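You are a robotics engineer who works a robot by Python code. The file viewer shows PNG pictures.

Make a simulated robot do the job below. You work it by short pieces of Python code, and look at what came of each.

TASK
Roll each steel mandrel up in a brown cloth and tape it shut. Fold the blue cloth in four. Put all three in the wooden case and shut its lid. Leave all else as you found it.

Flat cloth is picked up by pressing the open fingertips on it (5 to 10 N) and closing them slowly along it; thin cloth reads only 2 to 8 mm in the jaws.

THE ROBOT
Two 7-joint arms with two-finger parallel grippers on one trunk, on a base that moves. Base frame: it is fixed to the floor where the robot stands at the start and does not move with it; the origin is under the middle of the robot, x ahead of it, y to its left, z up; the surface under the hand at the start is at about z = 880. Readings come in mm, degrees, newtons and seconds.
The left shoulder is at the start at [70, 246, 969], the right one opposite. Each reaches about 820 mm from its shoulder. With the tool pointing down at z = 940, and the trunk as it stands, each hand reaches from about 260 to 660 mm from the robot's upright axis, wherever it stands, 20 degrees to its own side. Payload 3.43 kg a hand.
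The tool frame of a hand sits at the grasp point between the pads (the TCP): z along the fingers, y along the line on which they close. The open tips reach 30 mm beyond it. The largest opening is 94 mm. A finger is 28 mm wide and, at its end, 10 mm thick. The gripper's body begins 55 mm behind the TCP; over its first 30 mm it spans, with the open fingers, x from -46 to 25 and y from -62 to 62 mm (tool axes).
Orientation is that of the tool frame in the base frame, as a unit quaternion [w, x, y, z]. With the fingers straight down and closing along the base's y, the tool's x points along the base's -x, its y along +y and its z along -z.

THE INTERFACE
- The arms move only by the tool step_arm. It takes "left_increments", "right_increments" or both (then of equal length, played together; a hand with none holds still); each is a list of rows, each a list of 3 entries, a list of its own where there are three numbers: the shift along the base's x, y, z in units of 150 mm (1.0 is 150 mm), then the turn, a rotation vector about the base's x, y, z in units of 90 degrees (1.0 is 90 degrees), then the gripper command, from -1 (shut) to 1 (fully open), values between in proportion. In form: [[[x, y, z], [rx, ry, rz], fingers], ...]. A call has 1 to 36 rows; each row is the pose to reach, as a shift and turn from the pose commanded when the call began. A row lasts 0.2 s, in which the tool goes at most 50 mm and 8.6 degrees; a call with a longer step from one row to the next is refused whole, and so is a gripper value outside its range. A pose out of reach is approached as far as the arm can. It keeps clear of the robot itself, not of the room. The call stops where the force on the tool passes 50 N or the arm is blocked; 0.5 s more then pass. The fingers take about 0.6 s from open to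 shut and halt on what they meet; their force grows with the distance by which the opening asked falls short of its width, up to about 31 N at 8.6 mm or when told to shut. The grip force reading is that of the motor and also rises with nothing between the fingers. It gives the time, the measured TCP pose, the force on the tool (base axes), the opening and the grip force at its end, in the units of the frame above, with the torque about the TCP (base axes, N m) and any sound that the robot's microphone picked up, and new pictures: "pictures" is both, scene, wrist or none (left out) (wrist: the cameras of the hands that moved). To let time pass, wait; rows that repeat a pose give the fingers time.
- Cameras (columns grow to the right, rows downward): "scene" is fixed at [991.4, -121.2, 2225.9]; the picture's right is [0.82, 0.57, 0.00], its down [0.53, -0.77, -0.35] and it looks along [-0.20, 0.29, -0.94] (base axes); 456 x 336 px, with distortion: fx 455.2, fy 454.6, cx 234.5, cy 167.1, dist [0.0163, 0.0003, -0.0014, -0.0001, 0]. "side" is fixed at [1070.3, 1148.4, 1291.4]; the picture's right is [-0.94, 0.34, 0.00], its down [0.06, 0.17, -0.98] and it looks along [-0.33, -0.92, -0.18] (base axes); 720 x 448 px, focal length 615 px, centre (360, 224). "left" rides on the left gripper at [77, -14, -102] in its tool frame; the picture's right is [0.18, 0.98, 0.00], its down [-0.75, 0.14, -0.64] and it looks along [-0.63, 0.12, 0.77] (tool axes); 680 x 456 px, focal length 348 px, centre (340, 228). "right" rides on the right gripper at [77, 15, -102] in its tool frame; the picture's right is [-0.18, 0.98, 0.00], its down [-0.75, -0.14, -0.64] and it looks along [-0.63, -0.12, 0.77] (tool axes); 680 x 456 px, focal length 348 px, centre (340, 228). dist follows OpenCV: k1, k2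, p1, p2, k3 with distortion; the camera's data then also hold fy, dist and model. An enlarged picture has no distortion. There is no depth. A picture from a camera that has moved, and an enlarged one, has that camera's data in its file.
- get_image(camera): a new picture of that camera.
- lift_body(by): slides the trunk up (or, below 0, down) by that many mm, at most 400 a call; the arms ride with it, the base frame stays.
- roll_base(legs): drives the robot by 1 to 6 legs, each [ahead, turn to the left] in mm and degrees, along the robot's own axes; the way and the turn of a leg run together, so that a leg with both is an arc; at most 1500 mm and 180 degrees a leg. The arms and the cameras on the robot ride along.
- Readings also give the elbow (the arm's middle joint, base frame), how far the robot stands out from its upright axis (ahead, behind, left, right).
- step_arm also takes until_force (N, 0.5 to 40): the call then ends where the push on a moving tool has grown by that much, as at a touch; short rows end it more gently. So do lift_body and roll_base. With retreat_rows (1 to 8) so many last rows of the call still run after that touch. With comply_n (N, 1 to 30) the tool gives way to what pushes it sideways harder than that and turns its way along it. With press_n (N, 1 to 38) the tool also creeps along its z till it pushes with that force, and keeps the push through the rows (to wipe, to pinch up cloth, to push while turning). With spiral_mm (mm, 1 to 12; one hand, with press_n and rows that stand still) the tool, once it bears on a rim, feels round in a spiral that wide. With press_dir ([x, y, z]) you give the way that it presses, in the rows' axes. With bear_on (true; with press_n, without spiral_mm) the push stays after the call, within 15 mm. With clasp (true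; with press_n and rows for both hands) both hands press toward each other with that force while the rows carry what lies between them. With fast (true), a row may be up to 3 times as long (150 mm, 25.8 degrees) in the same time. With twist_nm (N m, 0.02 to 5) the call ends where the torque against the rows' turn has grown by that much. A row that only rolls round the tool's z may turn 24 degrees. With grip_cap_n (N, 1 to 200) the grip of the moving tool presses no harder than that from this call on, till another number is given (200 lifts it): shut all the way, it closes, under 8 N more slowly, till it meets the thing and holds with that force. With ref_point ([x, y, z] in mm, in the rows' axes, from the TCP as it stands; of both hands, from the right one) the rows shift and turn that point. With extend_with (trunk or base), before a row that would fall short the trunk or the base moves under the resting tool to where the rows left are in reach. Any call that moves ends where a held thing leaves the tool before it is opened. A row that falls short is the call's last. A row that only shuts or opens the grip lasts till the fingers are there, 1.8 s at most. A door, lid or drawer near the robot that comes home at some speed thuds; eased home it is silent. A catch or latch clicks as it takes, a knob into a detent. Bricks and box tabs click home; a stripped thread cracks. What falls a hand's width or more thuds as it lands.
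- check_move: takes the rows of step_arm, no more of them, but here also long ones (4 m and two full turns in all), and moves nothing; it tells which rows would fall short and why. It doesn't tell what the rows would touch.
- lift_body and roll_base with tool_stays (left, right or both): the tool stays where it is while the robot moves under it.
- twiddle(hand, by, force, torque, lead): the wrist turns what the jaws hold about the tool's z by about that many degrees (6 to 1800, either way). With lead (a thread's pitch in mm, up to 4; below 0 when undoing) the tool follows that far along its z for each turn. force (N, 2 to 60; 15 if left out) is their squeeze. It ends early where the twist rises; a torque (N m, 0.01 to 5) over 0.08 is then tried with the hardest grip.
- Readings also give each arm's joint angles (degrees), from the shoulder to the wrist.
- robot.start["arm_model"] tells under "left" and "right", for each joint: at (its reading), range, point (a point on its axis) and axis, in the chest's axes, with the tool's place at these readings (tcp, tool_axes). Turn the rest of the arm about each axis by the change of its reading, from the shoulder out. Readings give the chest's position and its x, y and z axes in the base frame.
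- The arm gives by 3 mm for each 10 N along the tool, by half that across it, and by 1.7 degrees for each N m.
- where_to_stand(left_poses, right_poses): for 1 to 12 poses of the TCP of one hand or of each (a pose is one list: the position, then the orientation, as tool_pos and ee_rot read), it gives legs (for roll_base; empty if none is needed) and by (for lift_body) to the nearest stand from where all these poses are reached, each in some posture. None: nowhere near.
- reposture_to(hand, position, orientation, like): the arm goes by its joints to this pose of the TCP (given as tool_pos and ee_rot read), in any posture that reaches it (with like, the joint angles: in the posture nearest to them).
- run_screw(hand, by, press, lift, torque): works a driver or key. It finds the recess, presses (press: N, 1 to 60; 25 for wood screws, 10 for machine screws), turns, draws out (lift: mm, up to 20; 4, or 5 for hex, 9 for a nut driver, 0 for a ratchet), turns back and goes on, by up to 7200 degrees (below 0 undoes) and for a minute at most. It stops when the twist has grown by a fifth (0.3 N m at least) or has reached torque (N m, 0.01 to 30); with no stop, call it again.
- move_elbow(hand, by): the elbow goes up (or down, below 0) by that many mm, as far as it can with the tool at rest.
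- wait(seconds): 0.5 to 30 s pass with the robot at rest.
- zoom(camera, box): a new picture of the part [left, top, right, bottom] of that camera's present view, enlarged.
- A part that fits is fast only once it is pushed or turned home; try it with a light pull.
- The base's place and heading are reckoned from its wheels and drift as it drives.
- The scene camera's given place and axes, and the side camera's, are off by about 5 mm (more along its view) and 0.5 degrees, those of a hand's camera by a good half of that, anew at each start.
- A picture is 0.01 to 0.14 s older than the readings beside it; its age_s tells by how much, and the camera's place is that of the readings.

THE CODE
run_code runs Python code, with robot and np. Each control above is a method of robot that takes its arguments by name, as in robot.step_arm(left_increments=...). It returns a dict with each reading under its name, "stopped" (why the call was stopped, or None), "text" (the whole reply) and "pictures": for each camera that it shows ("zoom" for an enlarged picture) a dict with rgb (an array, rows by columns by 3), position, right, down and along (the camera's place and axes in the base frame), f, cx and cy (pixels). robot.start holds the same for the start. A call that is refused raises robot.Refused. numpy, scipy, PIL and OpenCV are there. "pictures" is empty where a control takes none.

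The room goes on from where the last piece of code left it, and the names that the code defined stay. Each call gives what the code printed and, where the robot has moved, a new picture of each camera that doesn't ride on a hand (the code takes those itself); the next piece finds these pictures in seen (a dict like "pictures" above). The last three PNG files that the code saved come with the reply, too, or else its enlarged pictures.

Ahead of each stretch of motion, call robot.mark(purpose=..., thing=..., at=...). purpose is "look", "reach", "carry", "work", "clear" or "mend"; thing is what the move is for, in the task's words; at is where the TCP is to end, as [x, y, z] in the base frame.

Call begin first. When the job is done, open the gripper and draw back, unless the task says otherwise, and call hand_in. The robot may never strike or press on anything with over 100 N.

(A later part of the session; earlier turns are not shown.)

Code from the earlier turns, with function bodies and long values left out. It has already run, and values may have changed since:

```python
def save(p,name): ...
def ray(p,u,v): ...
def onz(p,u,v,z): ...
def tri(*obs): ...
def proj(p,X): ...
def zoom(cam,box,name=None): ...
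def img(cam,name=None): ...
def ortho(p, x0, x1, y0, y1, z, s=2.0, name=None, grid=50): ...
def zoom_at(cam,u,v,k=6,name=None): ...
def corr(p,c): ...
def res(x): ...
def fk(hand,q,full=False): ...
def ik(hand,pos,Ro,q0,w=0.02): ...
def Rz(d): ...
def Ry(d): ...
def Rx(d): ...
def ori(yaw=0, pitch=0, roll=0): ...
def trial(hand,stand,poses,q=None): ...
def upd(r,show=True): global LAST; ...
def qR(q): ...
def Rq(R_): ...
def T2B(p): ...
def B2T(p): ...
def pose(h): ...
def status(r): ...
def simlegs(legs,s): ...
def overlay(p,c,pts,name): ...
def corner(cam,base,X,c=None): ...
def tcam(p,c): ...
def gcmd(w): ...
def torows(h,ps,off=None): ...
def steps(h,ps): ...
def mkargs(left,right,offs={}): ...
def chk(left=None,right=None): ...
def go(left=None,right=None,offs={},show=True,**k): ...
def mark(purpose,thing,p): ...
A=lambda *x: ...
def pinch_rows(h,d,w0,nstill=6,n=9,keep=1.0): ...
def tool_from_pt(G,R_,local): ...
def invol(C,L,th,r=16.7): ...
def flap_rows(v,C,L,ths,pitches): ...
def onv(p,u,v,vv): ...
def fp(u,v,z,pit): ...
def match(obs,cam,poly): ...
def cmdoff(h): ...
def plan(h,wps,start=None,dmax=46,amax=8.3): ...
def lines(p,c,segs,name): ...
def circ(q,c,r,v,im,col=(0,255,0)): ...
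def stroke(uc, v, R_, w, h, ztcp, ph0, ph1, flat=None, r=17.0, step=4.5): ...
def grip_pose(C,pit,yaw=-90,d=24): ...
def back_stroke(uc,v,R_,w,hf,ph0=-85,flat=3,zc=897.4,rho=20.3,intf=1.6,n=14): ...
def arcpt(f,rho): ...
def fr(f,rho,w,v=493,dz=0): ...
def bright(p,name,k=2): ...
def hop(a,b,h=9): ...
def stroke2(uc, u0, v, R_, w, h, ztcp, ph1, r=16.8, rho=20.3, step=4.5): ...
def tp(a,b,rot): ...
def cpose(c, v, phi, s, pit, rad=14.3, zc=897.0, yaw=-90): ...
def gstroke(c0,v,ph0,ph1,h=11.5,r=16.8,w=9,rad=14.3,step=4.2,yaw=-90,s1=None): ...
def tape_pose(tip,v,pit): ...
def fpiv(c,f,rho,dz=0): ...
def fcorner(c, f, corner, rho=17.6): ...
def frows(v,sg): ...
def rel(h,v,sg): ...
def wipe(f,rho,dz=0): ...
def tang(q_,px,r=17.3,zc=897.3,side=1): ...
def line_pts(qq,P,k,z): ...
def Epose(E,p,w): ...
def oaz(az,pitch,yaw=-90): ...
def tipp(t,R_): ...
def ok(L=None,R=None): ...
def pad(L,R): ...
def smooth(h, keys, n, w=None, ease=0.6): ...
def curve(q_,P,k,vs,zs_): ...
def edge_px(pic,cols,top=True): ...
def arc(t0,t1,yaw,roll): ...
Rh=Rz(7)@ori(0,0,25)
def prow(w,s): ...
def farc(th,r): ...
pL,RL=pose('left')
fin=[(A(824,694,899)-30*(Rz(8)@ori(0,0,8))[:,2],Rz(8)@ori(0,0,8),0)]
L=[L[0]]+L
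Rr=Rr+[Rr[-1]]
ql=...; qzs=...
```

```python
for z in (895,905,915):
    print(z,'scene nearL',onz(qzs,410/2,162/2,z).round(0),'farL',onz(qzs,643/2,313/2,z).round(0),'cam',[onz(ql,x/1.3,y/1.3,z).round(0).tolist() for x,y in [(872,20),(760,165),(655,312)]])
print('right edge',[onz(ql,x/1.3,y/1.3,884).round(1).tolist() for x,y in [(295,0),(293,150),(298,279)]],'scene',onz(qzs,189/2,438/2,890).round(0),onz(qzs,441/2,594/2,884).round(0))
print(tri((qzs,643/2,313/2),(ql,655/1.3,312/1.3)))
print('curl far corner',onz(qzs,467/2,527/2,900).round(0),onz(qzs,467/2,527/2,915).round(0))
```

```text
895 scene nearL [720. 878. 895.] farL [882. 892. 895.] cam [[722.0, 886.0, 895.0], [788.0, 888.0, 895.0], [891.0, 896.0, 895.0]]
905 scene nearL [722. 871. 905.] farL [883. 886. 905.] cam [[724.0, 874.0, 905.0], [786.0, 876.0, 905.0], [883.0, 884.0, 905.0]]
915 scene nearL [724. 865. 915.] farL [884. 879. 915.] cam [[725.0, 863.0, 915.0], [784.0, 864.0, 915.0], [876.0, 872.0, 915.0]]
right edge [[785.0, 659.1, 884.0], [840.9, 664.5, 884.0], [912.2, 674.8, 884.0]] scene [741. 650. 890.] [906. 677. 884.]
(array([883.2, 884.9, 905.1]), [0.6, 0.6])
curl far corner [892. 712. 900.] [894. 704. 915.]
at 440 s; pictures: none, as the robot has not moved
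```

```python
def fl(v,z): return A(828-(v-664.5)*0.125,v,z)
L=smooth('left',[(fl(762,996),Rz(8)@ori(0,0,10)),(fl(820,1044),Rz(8)@ori(0,0,5)),(fl(868,1050),Rz(8)@ori(0,0,0)),(fl(880,1042),Rz(8)@ori(0,0,0))],10,w=0)
if ok(L):
    mark('mend','blue cloth: move the second fold to the middle',L[-1][0])
    go(L)
    pl=img('left');ql=tcam(pl,'left');bright(pl,'a.png',1.3)
    zs=zoom('scene',[300,50,420,170]);qzs=tcam(zs,'scene');bright(zs,'c.png',2)
    ortho(qzs,680,950,620,1000,886,2.0,'b.png');
```

```text
t 442.7 stopped: None
  left [ 801.2  879.8 1072.1] z [0.0, 0.01, -1.0] y [-0.14, 0.99, 0.01] F [ 0.4  0.1 -1.2] w 6.9 g 19.5 q [128, 59, 71, 116, -27, -118, 126]
  right [ 547.9  388.7 1069.7] z [0.0, -0.01, -1.0] y [0.4, 0.91, -0.01] F [0.4 0.2 0. ] w 40.3 g 0.1 q [149, 77, 52, 121, -25, -126, 87]
   left joints allow a turn about the tool's z of [340.0, -80.0]
at 443 s; pictures: scene, side, a.png, c.png, b.png
```

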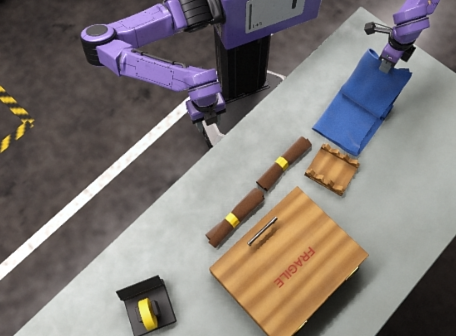

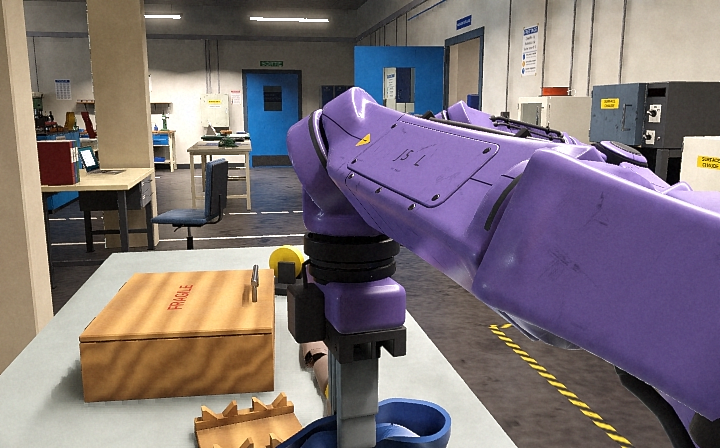

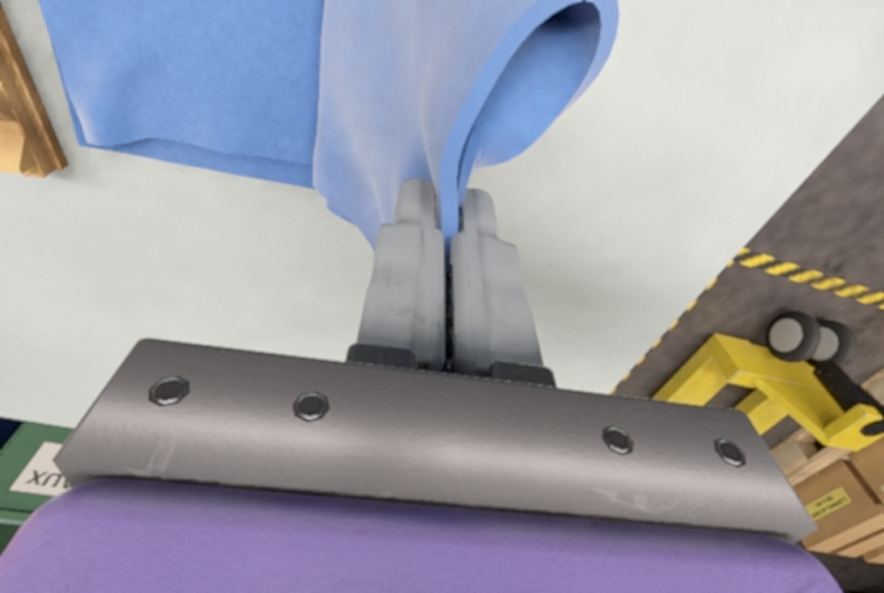

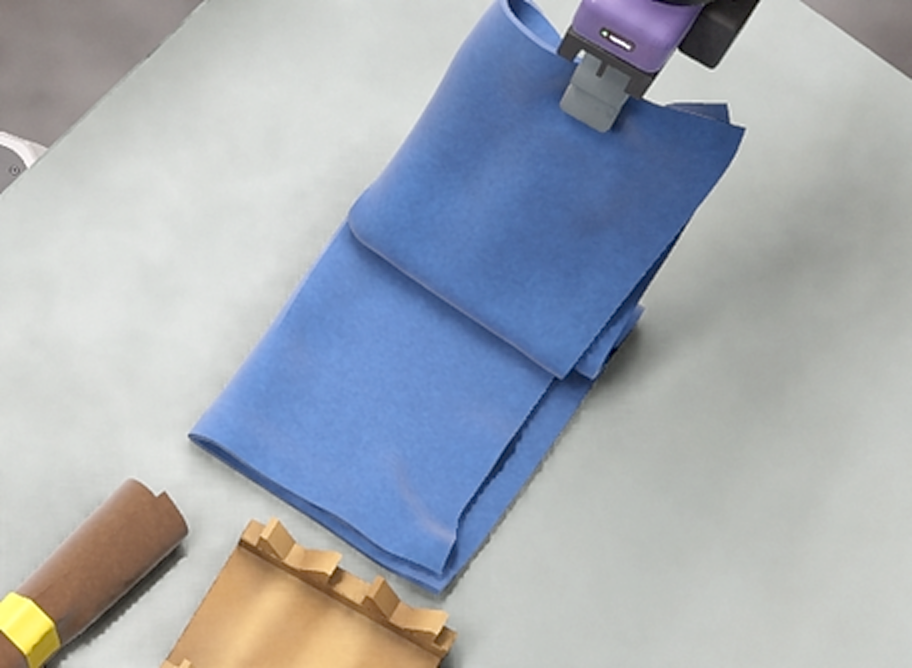

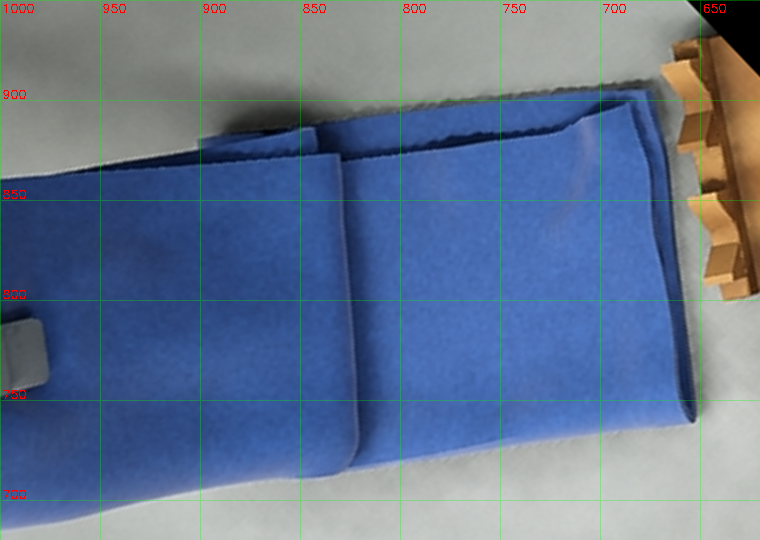

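```python
def Rq(r): return Rz(8)@ori(0,0,r)
L=smooth('left',[(fl(905,1082),Rq(-3)),(fl(948,1094),Rq(-10)),(fl(985,1068),Rq(-16)),(fl(994,1025),Rq(-17)),(fl(955,1003),Rq(-8)),(fl(880,995),Rq(6)),(fl(815,985),Rq(18)),(fl(785,972),Rq(24))],24,w=0,ease=0.5)
fin=[(fl(740,938)-30*Rq(30)[:,2],Rq(30),0),(fl(700,905)-30*Rq(35)[:,2],Rq(35),0)]
if ok(L+fin):
    mark('mend','blue cloth: move the second fold to the middle',L[-1][0])
    go(L)
    pl=img('left');ql=tcam(pl,'left');bright(pl,'a.png',1.3)
    zs=zoom('scene',[300,50,420,170]);qzs=tcam(zs,'scene');bright(zs,'c.png',2)
    ortho(qzs,680,950,620,1000,886,2.0,'b.png');
```

```text
t 448.5 stopped: None
  left [813.7 773.3 998.8] z [-0.05, 0.4, -0.92] y [-0.13, 0.91, 0.4] F [-0.4  0.  -0.9] w 6.6 g 18.1 q [120, 21, 60, 89, -19, -122, 130]
  right [ 547.9  388.8 1069.7] z [0.0, -0.01, -1.0] y [0.4, 0.91, -0.01] F [ 0.5 -0.   0. ] w 40.3 g 0.1 q [149, 77, 52, 121, -25, -126, 87]
   left joints allow a turn about the tool's z of [340.0, -80.0]
at 449 s; pictures: scene, side, a.png, c.png, b.png
```

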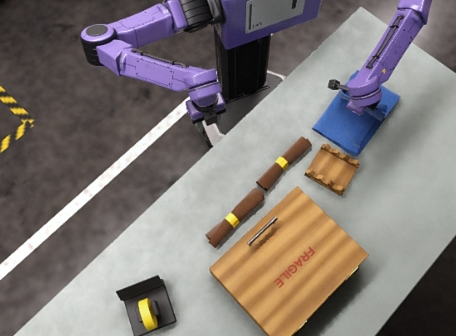

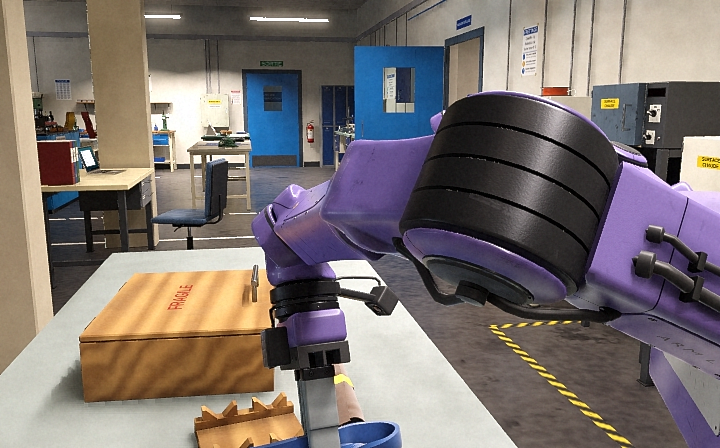

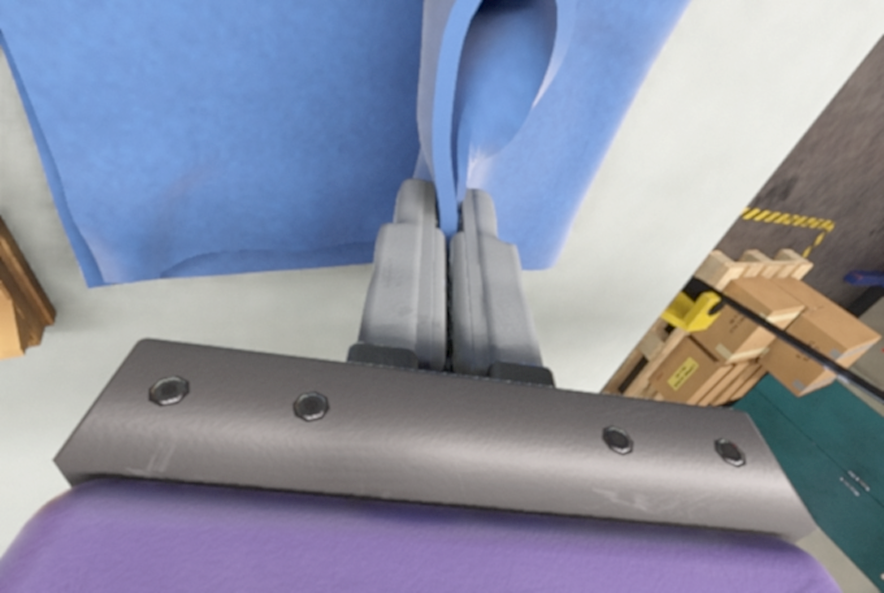

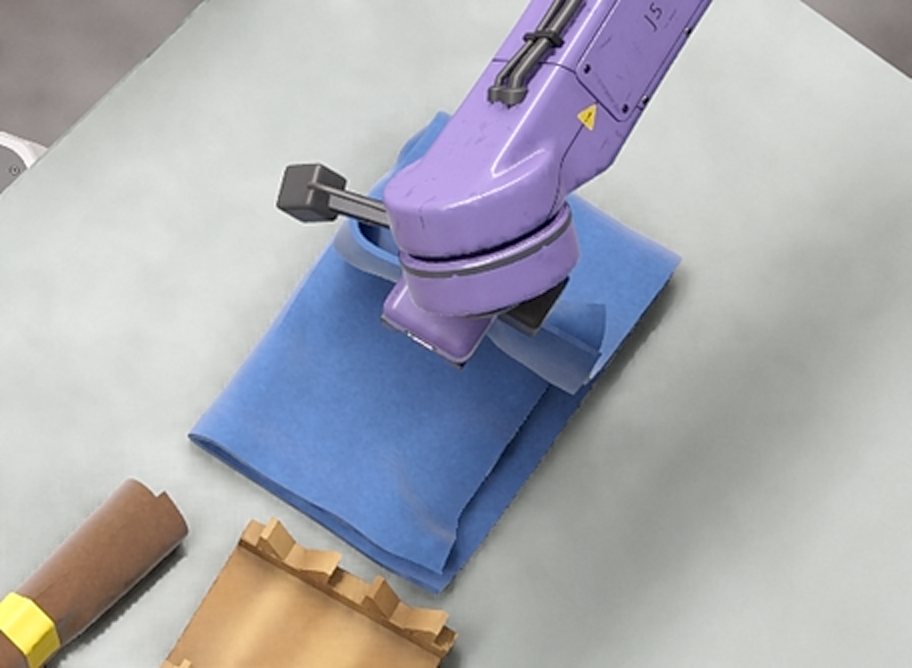

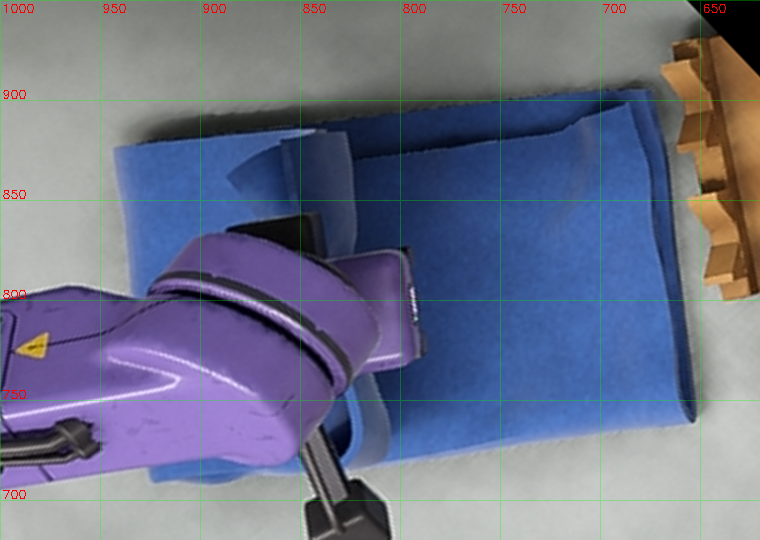

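```python
L=smooth('left',[(fl(768,977),Rq(26)),(fl(748,970),Rq(29))],5,w=0)
if ok(L):
    mark('work','fold the blue cloth in half again',L[-1][0])
    go(L)
    pl=img('left');ql=tcam(pl,'left');bright(pl,'a.png',1.3)
    zs=zoom('scene',[300,50,420,170]);qzs=tcam(zs,'scene');bright(zs,'c.png',2)
    ortho(qzs,680,950,620,1000,903,2.0,'b.png');
```

```text
t 450.0 stopped: None
  left [820.7 733.6 997.2] z [-0.07, 0.48, -0.87] y [-0.12, 0.87, 0.48] F [-0.9 -0.2 -1. ] w 6.6 g 18.9 q [118, 9, 58, 74, -11, -129, 131]
  right [ 547.9  388.5 1069.6] z [0.0, -0.01, -1.0] y [0.4, 0.91, -0.01] F [ 0.2 -0.3  0.2] w 40.3 g 0.0 q [149, 77, 52, 121, -25, -126, 87]
   left joints allow a turn about the tool's z of [330.0, -70.0]
at 450 s; pictures: scene, side, a.png, c.png, b.png
```

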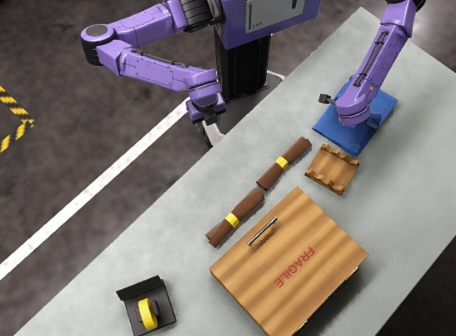

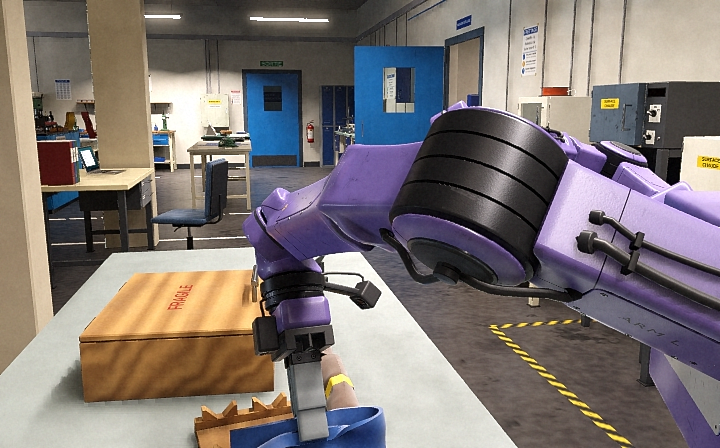

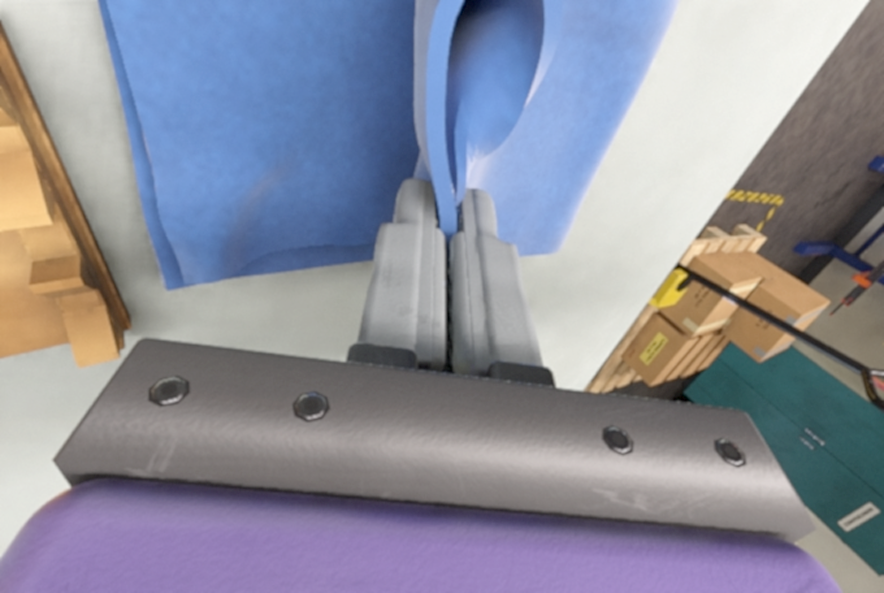

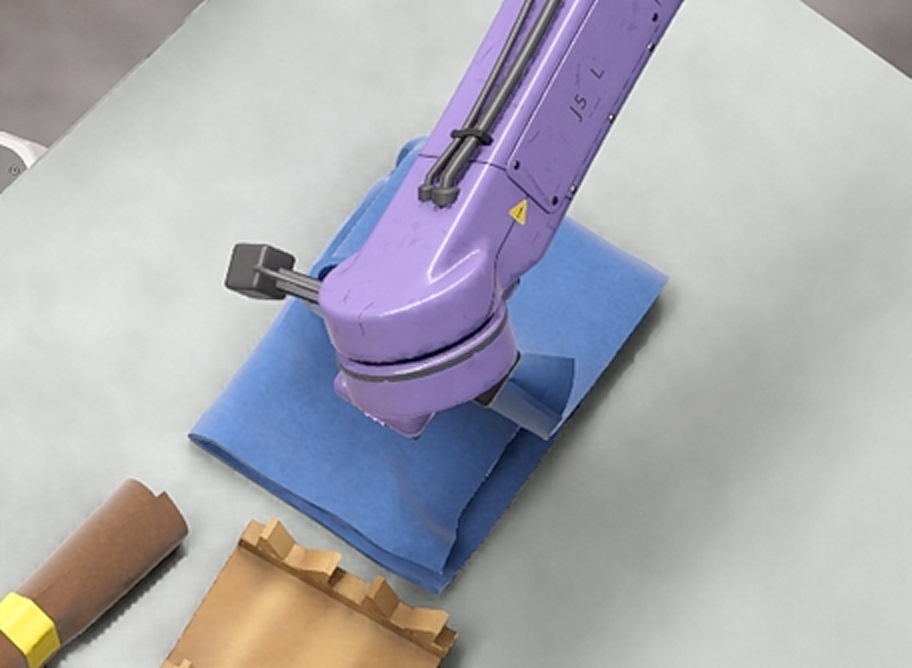

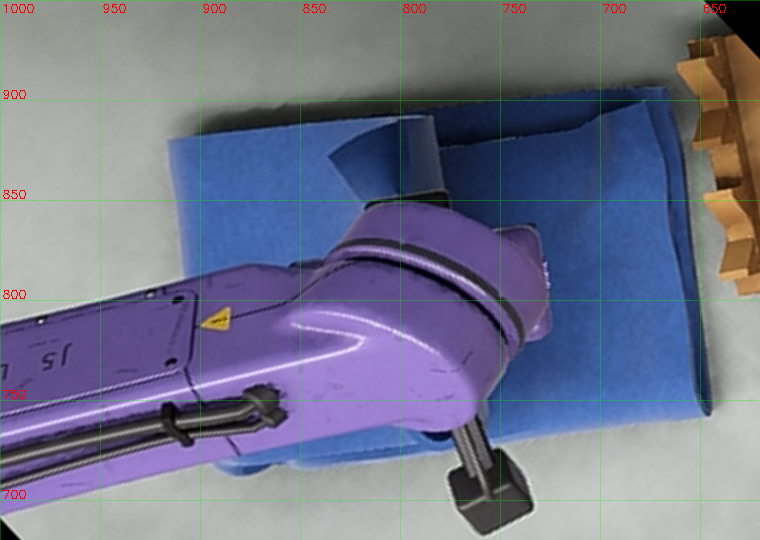

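```python
L=smooth('left',[(fl(728,965),Rq(31)),(fl(712,954),Rq(33)),(fl(702,933),Rq(35))],7,w=0)
if ok(L):
    mark('work','fold the blue cloth in half again',L[-1][0])
    go(L)
    pl=img('left');ql=tcam(pl,'left');bright(pl,'a.png',1.3)
    zs=zoom('scene',[300,50,420,170]);qzs=tcam(zs,'scene');bright(zs,'c.png',2)
    ortho(qzs,680,950,620,1000,903,2.0,'b.png');
```

```text
t 452.0 stopped: None
  left [825.4 684.8 957.6] z [-0.09, 0.57, -0.82] y [-0.12, 0.81, 0.57] F [-0.7 -0.1 -0.4] w 6.6 g 18.8 q [108, -7, 53, 52, -4, -138, 132]
  right [ 548.   388.5 1069.6] z [0.0, -0.01, -1.0] y [0.4, 0.91, -0.01] F [ 0.4 -0.4  0.8] w 40.3 g 0.1 q [149, 77, 52, 121, -25, -126, 87]
   left joints allow a turn about the tool's z of [330.0, -60.0]
at 452 s; pictures: scene, side, a.png, c.png, b.png
```

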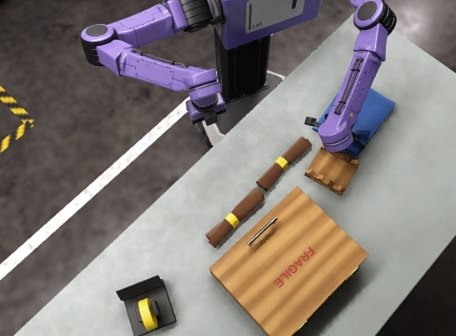

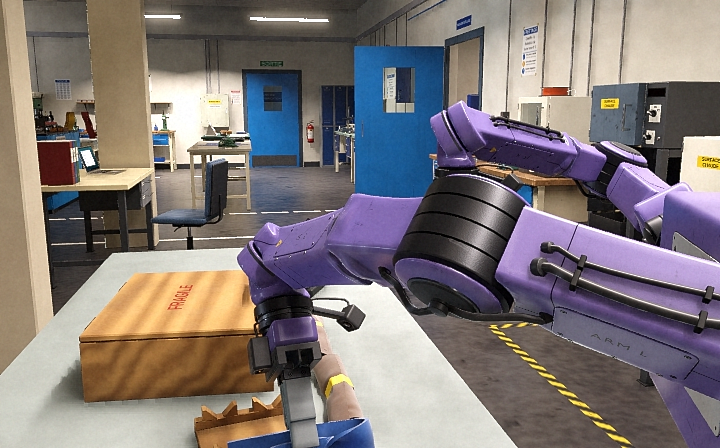

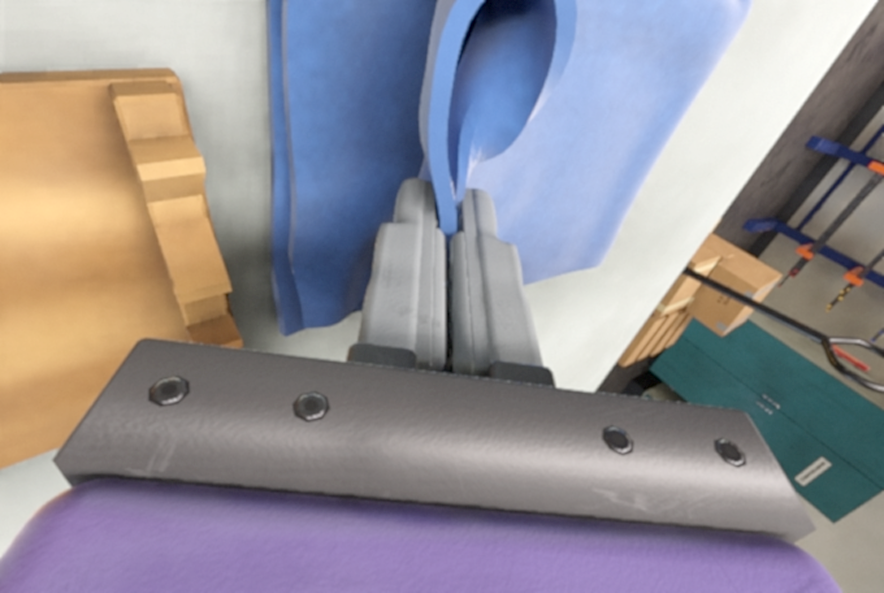

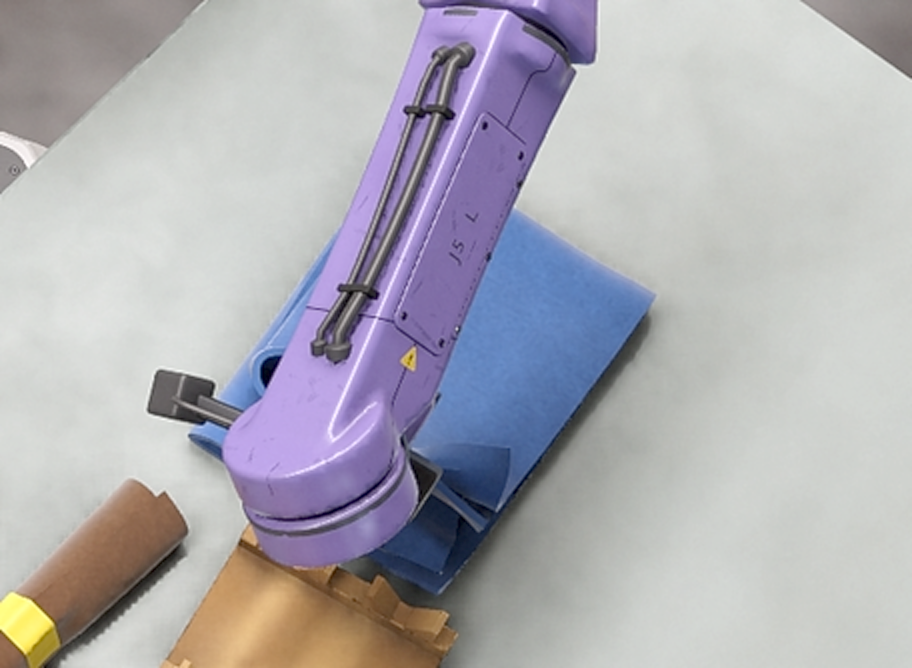

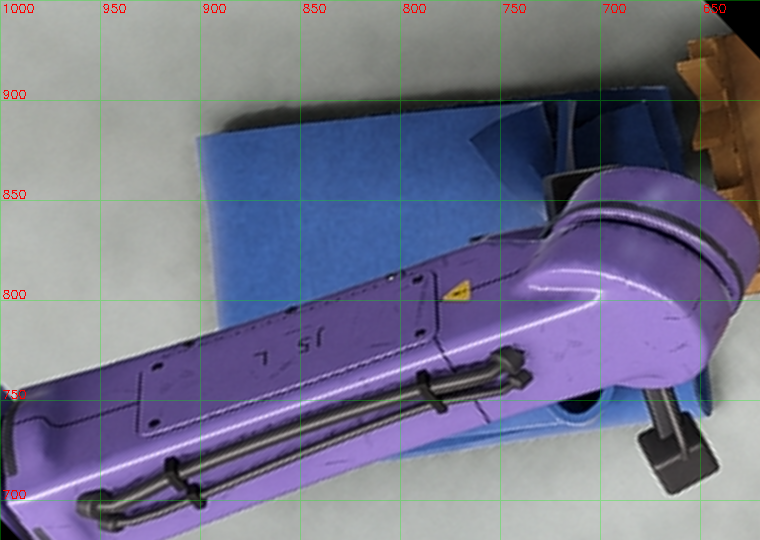

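```python
L=smooth('left',[(fl(693,917),Rq(35)),(fl(687,906),Rq(34))],4,w=0)
def tr_(t,r,w): return (t-30*Rq(r)[:,2],Rq(r),w)
L+=[tr_(fl(686,906.5),34,16),tr_(fl(684,908),33,26),tr_(fl(679,910),31,30),tr_(fl(670,915),28,32),tr_(fl(661,926),23,36),tr_(fl(658,942),17,44),tr_(fl(664,958),11,54),tr_(fl(672,968),6,60)]
if ok(L):
    mark('work','fold the blue cloth in half again',L[3][0])
    go(L)
    pl=img('left');ql=tcam(pl,'left');bright(pl,'a.png',1.3)
    zs=zoom('scene',[300,50,420,170]);qzs=tcam(zs,'scene');bright(zs,'c.png',2)
    ortho(ql,700,950,620,950,893,2.5,'b.png');
```

```text
t 455.2 stopped: None
  left [827.5 668.3 997.5] z [-0.01, 0.11, -0.99] y [-0.14, 0.98, 0.11] F [-0.5 -0.3 -0.9] w 60.1 g 0.0 q [115, 13, 66, 76, -29, -104, 120]
  right [ 547.9  388.2 1069.5] z [0.0, -0.01, -1.0] y [0.4, 0.91, -0.01] F [ 0.5 -0.   0.2] w 40.3 g 0.1 q [149, 77, 52, 121, -25, -126, 87]
   left joints allow a turn about the tool's z of [330.0, -90.0]
at 455 s; pictures: scene, side, a.png, c.png, b.png
```

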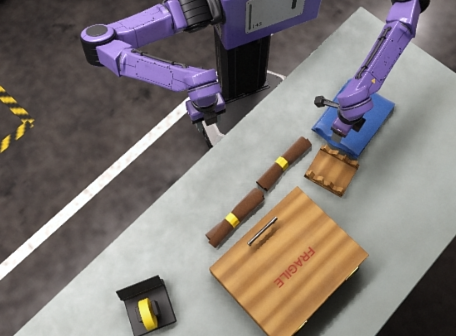

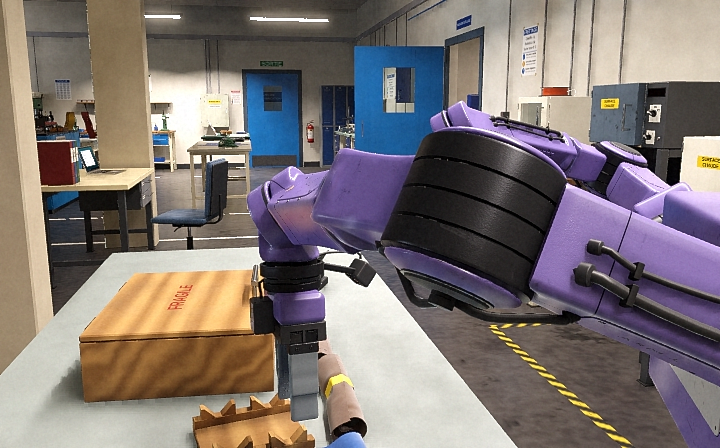

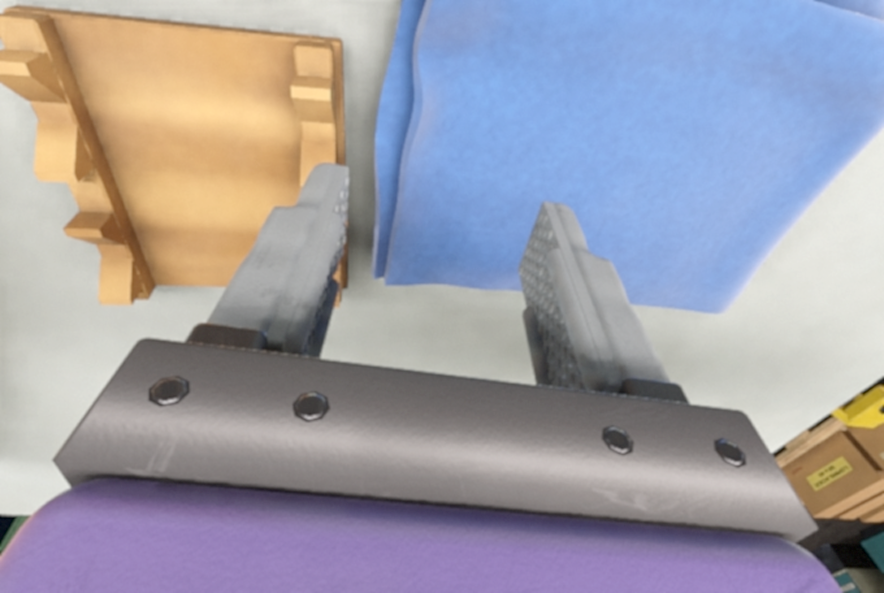

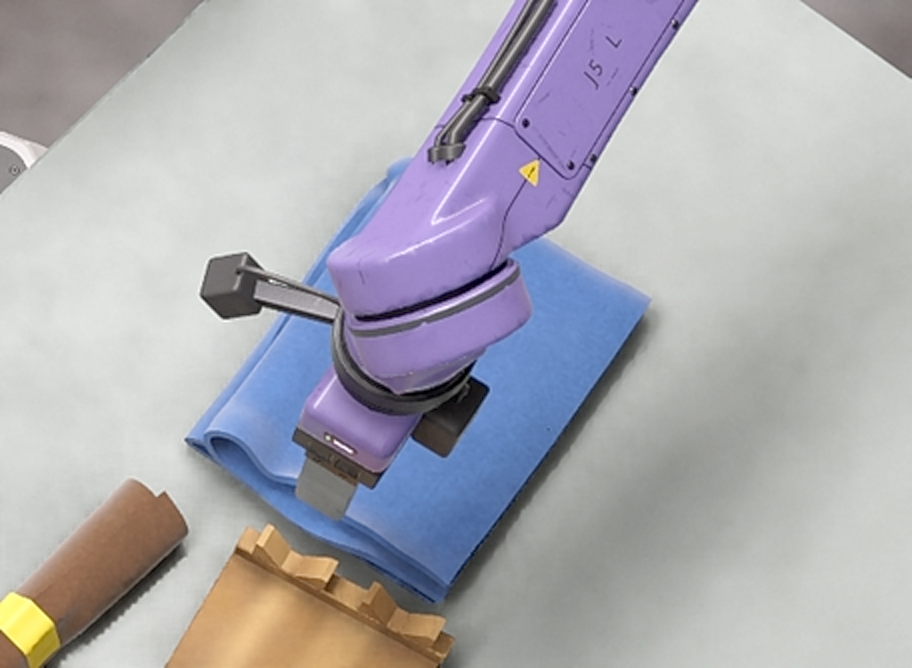

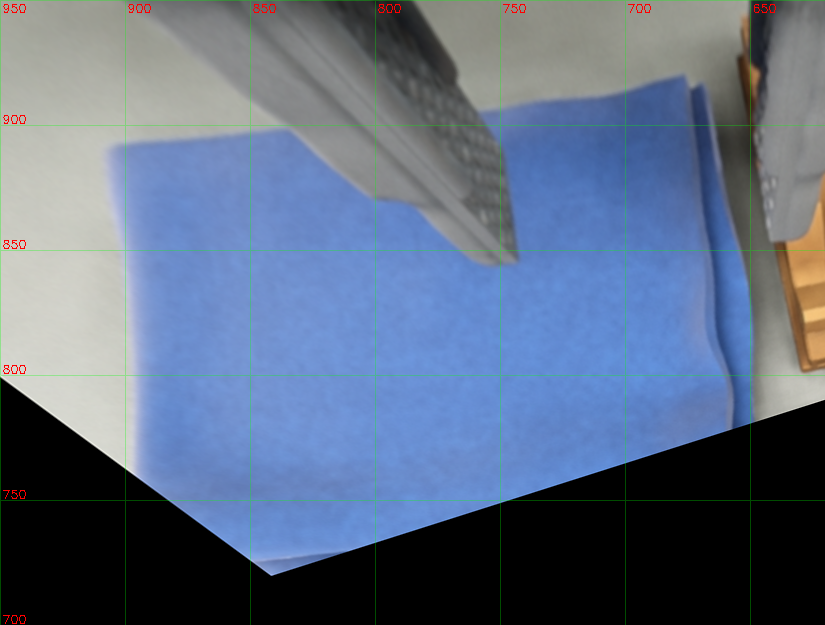

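```python
print('loop',[onz(ql,x/1.3,y/1.3,901).round(1).tolist() for x,y in [(884,125),(800,215),(722,311)]])
print('near side',[onz(qzs,x/2,y/2,z).round(0).tolist() for x,y,z in [(185,441,888),(205,437,905),(392,165,900),(650,300,903),(443,600,890)]])
Rl=Rz(5)@ori(0,0,-6)
L=smooth('left',[((818,760,975),Rz(7)@ori(0,0,0)),((812,845,955),Rl),((810,864,925),Rl),((810,865,900),Rl)],12,w=62)
if ok(L):
    mark('reach','folded blue cloth',L[-1][0])
    go(L)
    pl=img('left');ql=tcam(pl,'left');bright(pl,'a.png',1.3)
    zs=zoom('scene',[300,50,420,170]);qzs=tcam(zs,'scene');bright(zs,'c.png',2)
    ortho(qzs,680,950,620,1000,893,2.0,'b.png');
```

```text
loop [[758.6, 884.7, 901.0], [810.7, 885.2, 901.0], [883.6, 894.1, 901.0]]
near side [[740.0, 648.0, 888.0], [750.0, 650.0, 905.0], [714.0, 865.0, 900.0], [881.0, 896.0, 903.0], [910.0, 672.0, 890.0]]
t 458.0 stopped: None
  left [809.5 868.8 929.7] z [0.01, -0.11, -0.99] y [-0.09, 0.99, -0.11] F [ 0.1  0.4 -0.9] w 63.0 g 0.1 q [116, 62, 62, 122, -56, -88, 110]
  right [ 547.9  388.7 1069.7] z [0.0, -0.01, -1.0] y [0.4, 0.91, -0.01] F [1.  0.4 0.3] w 40.3 g 0.0 q [149, 77, 52, 121, -25, -126, 87]
   left joints allow a turn about the tool's z of [290.0, -160.0]
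at 458 s; pictures: scene, side, a.png, c.png, b.png
```

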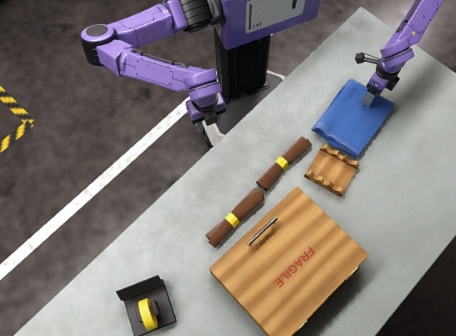

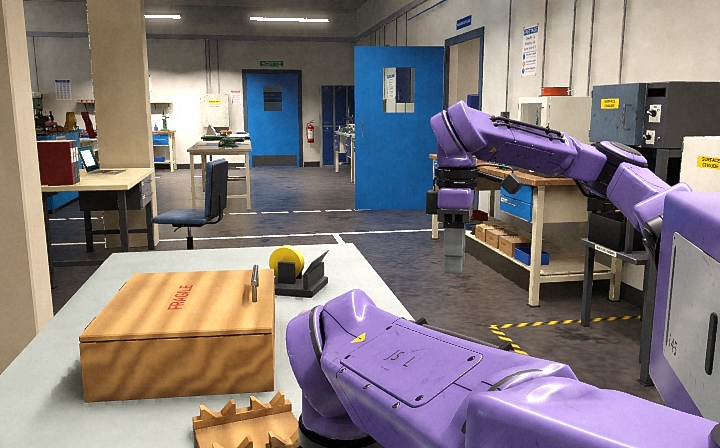

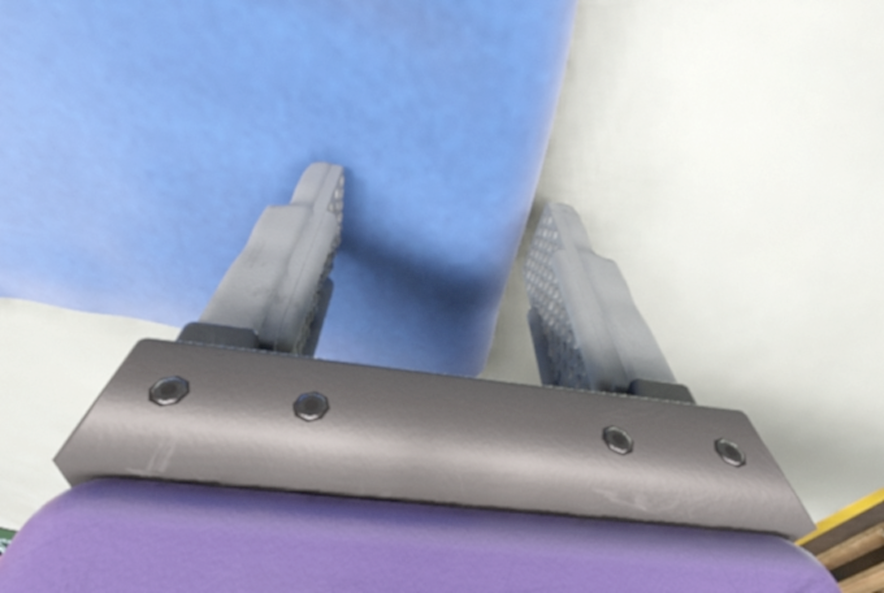

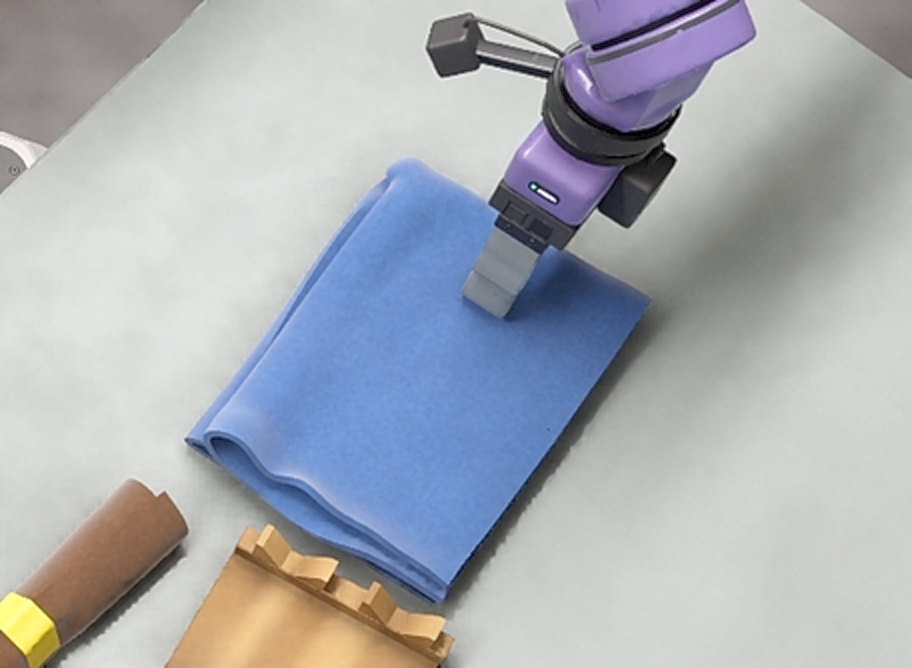

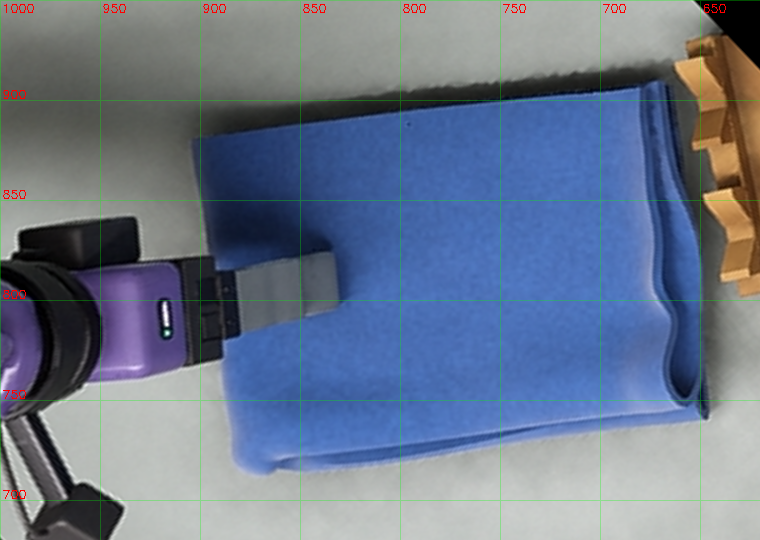

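```python
p,R_=pose('left');t0=p+30*R_[:,2]+[-5,-4,-8];e2=A(0.09,-1,0)
def prow(w): return (t0+e2*0.95*(62-max(w,13))/2-30*R_[:,2]+[0,0,1.5*(62-max(w,13))/49],R_,w)
rr=[(p+[-3,-3,-3],R_,62)]+[prow(62)]*5+[prow(w) for w in (56,50,44,38,32,26,20,0,0,0)]
mark('work','pinch the folded blue cloth at its fold',rr[-1][0])
go(rr,None,press_n=7)
pl=img('left');ql=tcam(pl,'left');bright(pl,'a.png',1.3)
zs=zoom('scene',[300,50,420,170]);qzs=tcam(zs,'scene');bright(zs,'c.png',2)
```

```text
t 461.7 stopped: None
  left [806.4 841.3 920.8] z [0.01, -0.11, -0.99] y [-0.09, 0.99, -0.11] F [-0.   2.1  6.4] w 15.2 g 28.5 q [115, 56, 61, 119, -58, -84, 112]
  right [ 547.2  388.9 1070. ] z [0.0, -0.01, -1.0] y [0.4, 0.91, -0.0] F [0.8 0.1 0.3] w 40.3 g 0.1 q [149, 77, 52, 121, -25, -126, 87]
   left_mean force [0.04, 2.47, 6.32]
   right_mean force [0.73, 0.24, 0.31]
   left joints allow a turn about the tool's z of [290.0, -150.0]
at 462 s; pictures: scene, side, a.png, c.png
```

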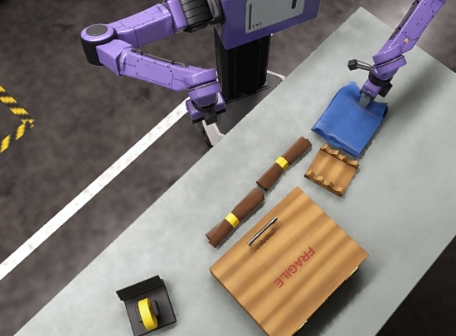

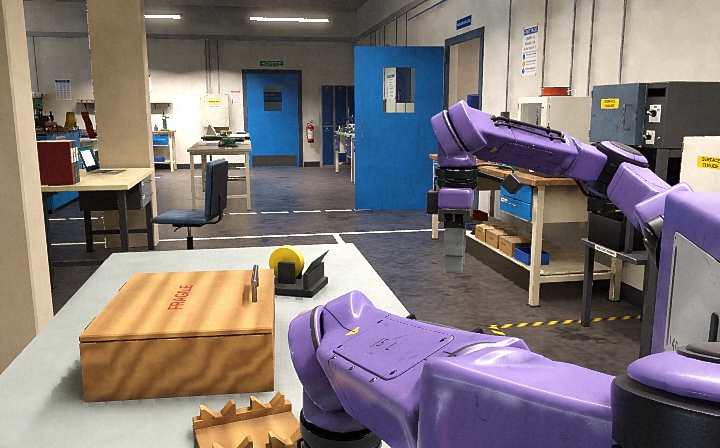

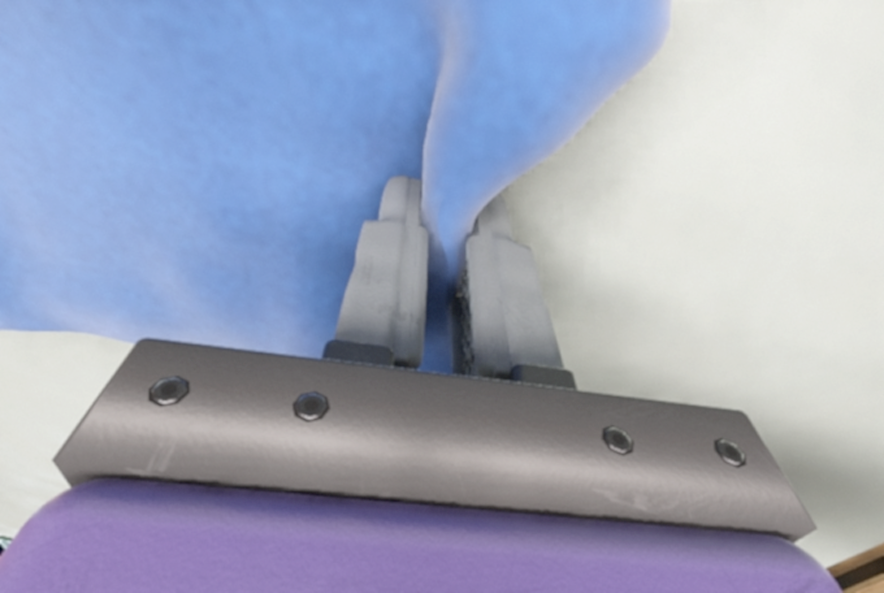

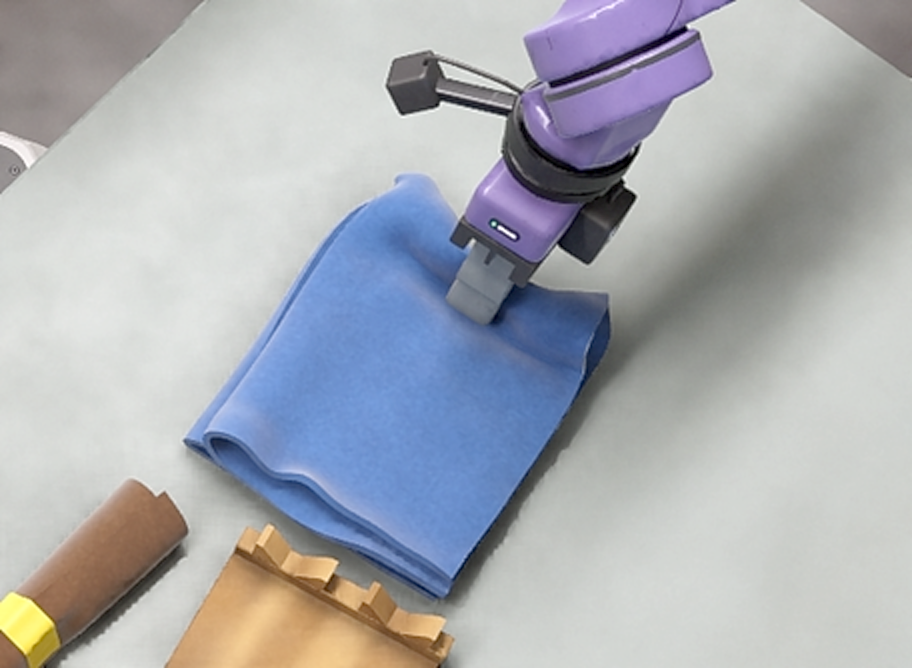

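```python
L=smooth('left',[((806,832,925),Rz(5)@ori(0,0,-9)),((804,828,1000),Rz(3)@ori(0,0,-10)),((790,845,1085),Rz(-6)@ori(0,0,-4)),((745,895,1142),Rz(-21)@ori(0,0,0))],14,w=0)
if ok(L):
    mark('carry','folded blue cloth to the wooden case',L[-1][0])
    go(L,offs={'left':A(0,0,-2)})
    pl=img('left');ql=tcam(pl,'left');bright(pl,'a.png',1.3)
    zs=zoom('scene',[320,0,440,120]);qzs=tcam(zs,'scene');bright(zs,'c.png',2)
```

```text
t 465.1 stopped: None
  left [ 745.8  894.8 1170.7] z [0.0, 0.0, -1.0] y [0.36, 0.93, 0.0] F [ 0.5 -0.1 -1.4] w 14.2 g 25.9 q [147, 57, 70, 115, -4, -130, 108]
  right [ 548.1  388.7 1069.5] z [0.0, -0.01, -1.0] y [0.4, 0.91, -0.01] F [1.1 0.4 0.3] w 40.3 g 0.1 q [149, 77, 52, 121, -25, -126, 87]
   left joints allow a turn about the tool's z of [310.0, -80.0]
at 466 s; pictures: scene, side, a.png, c.png
```

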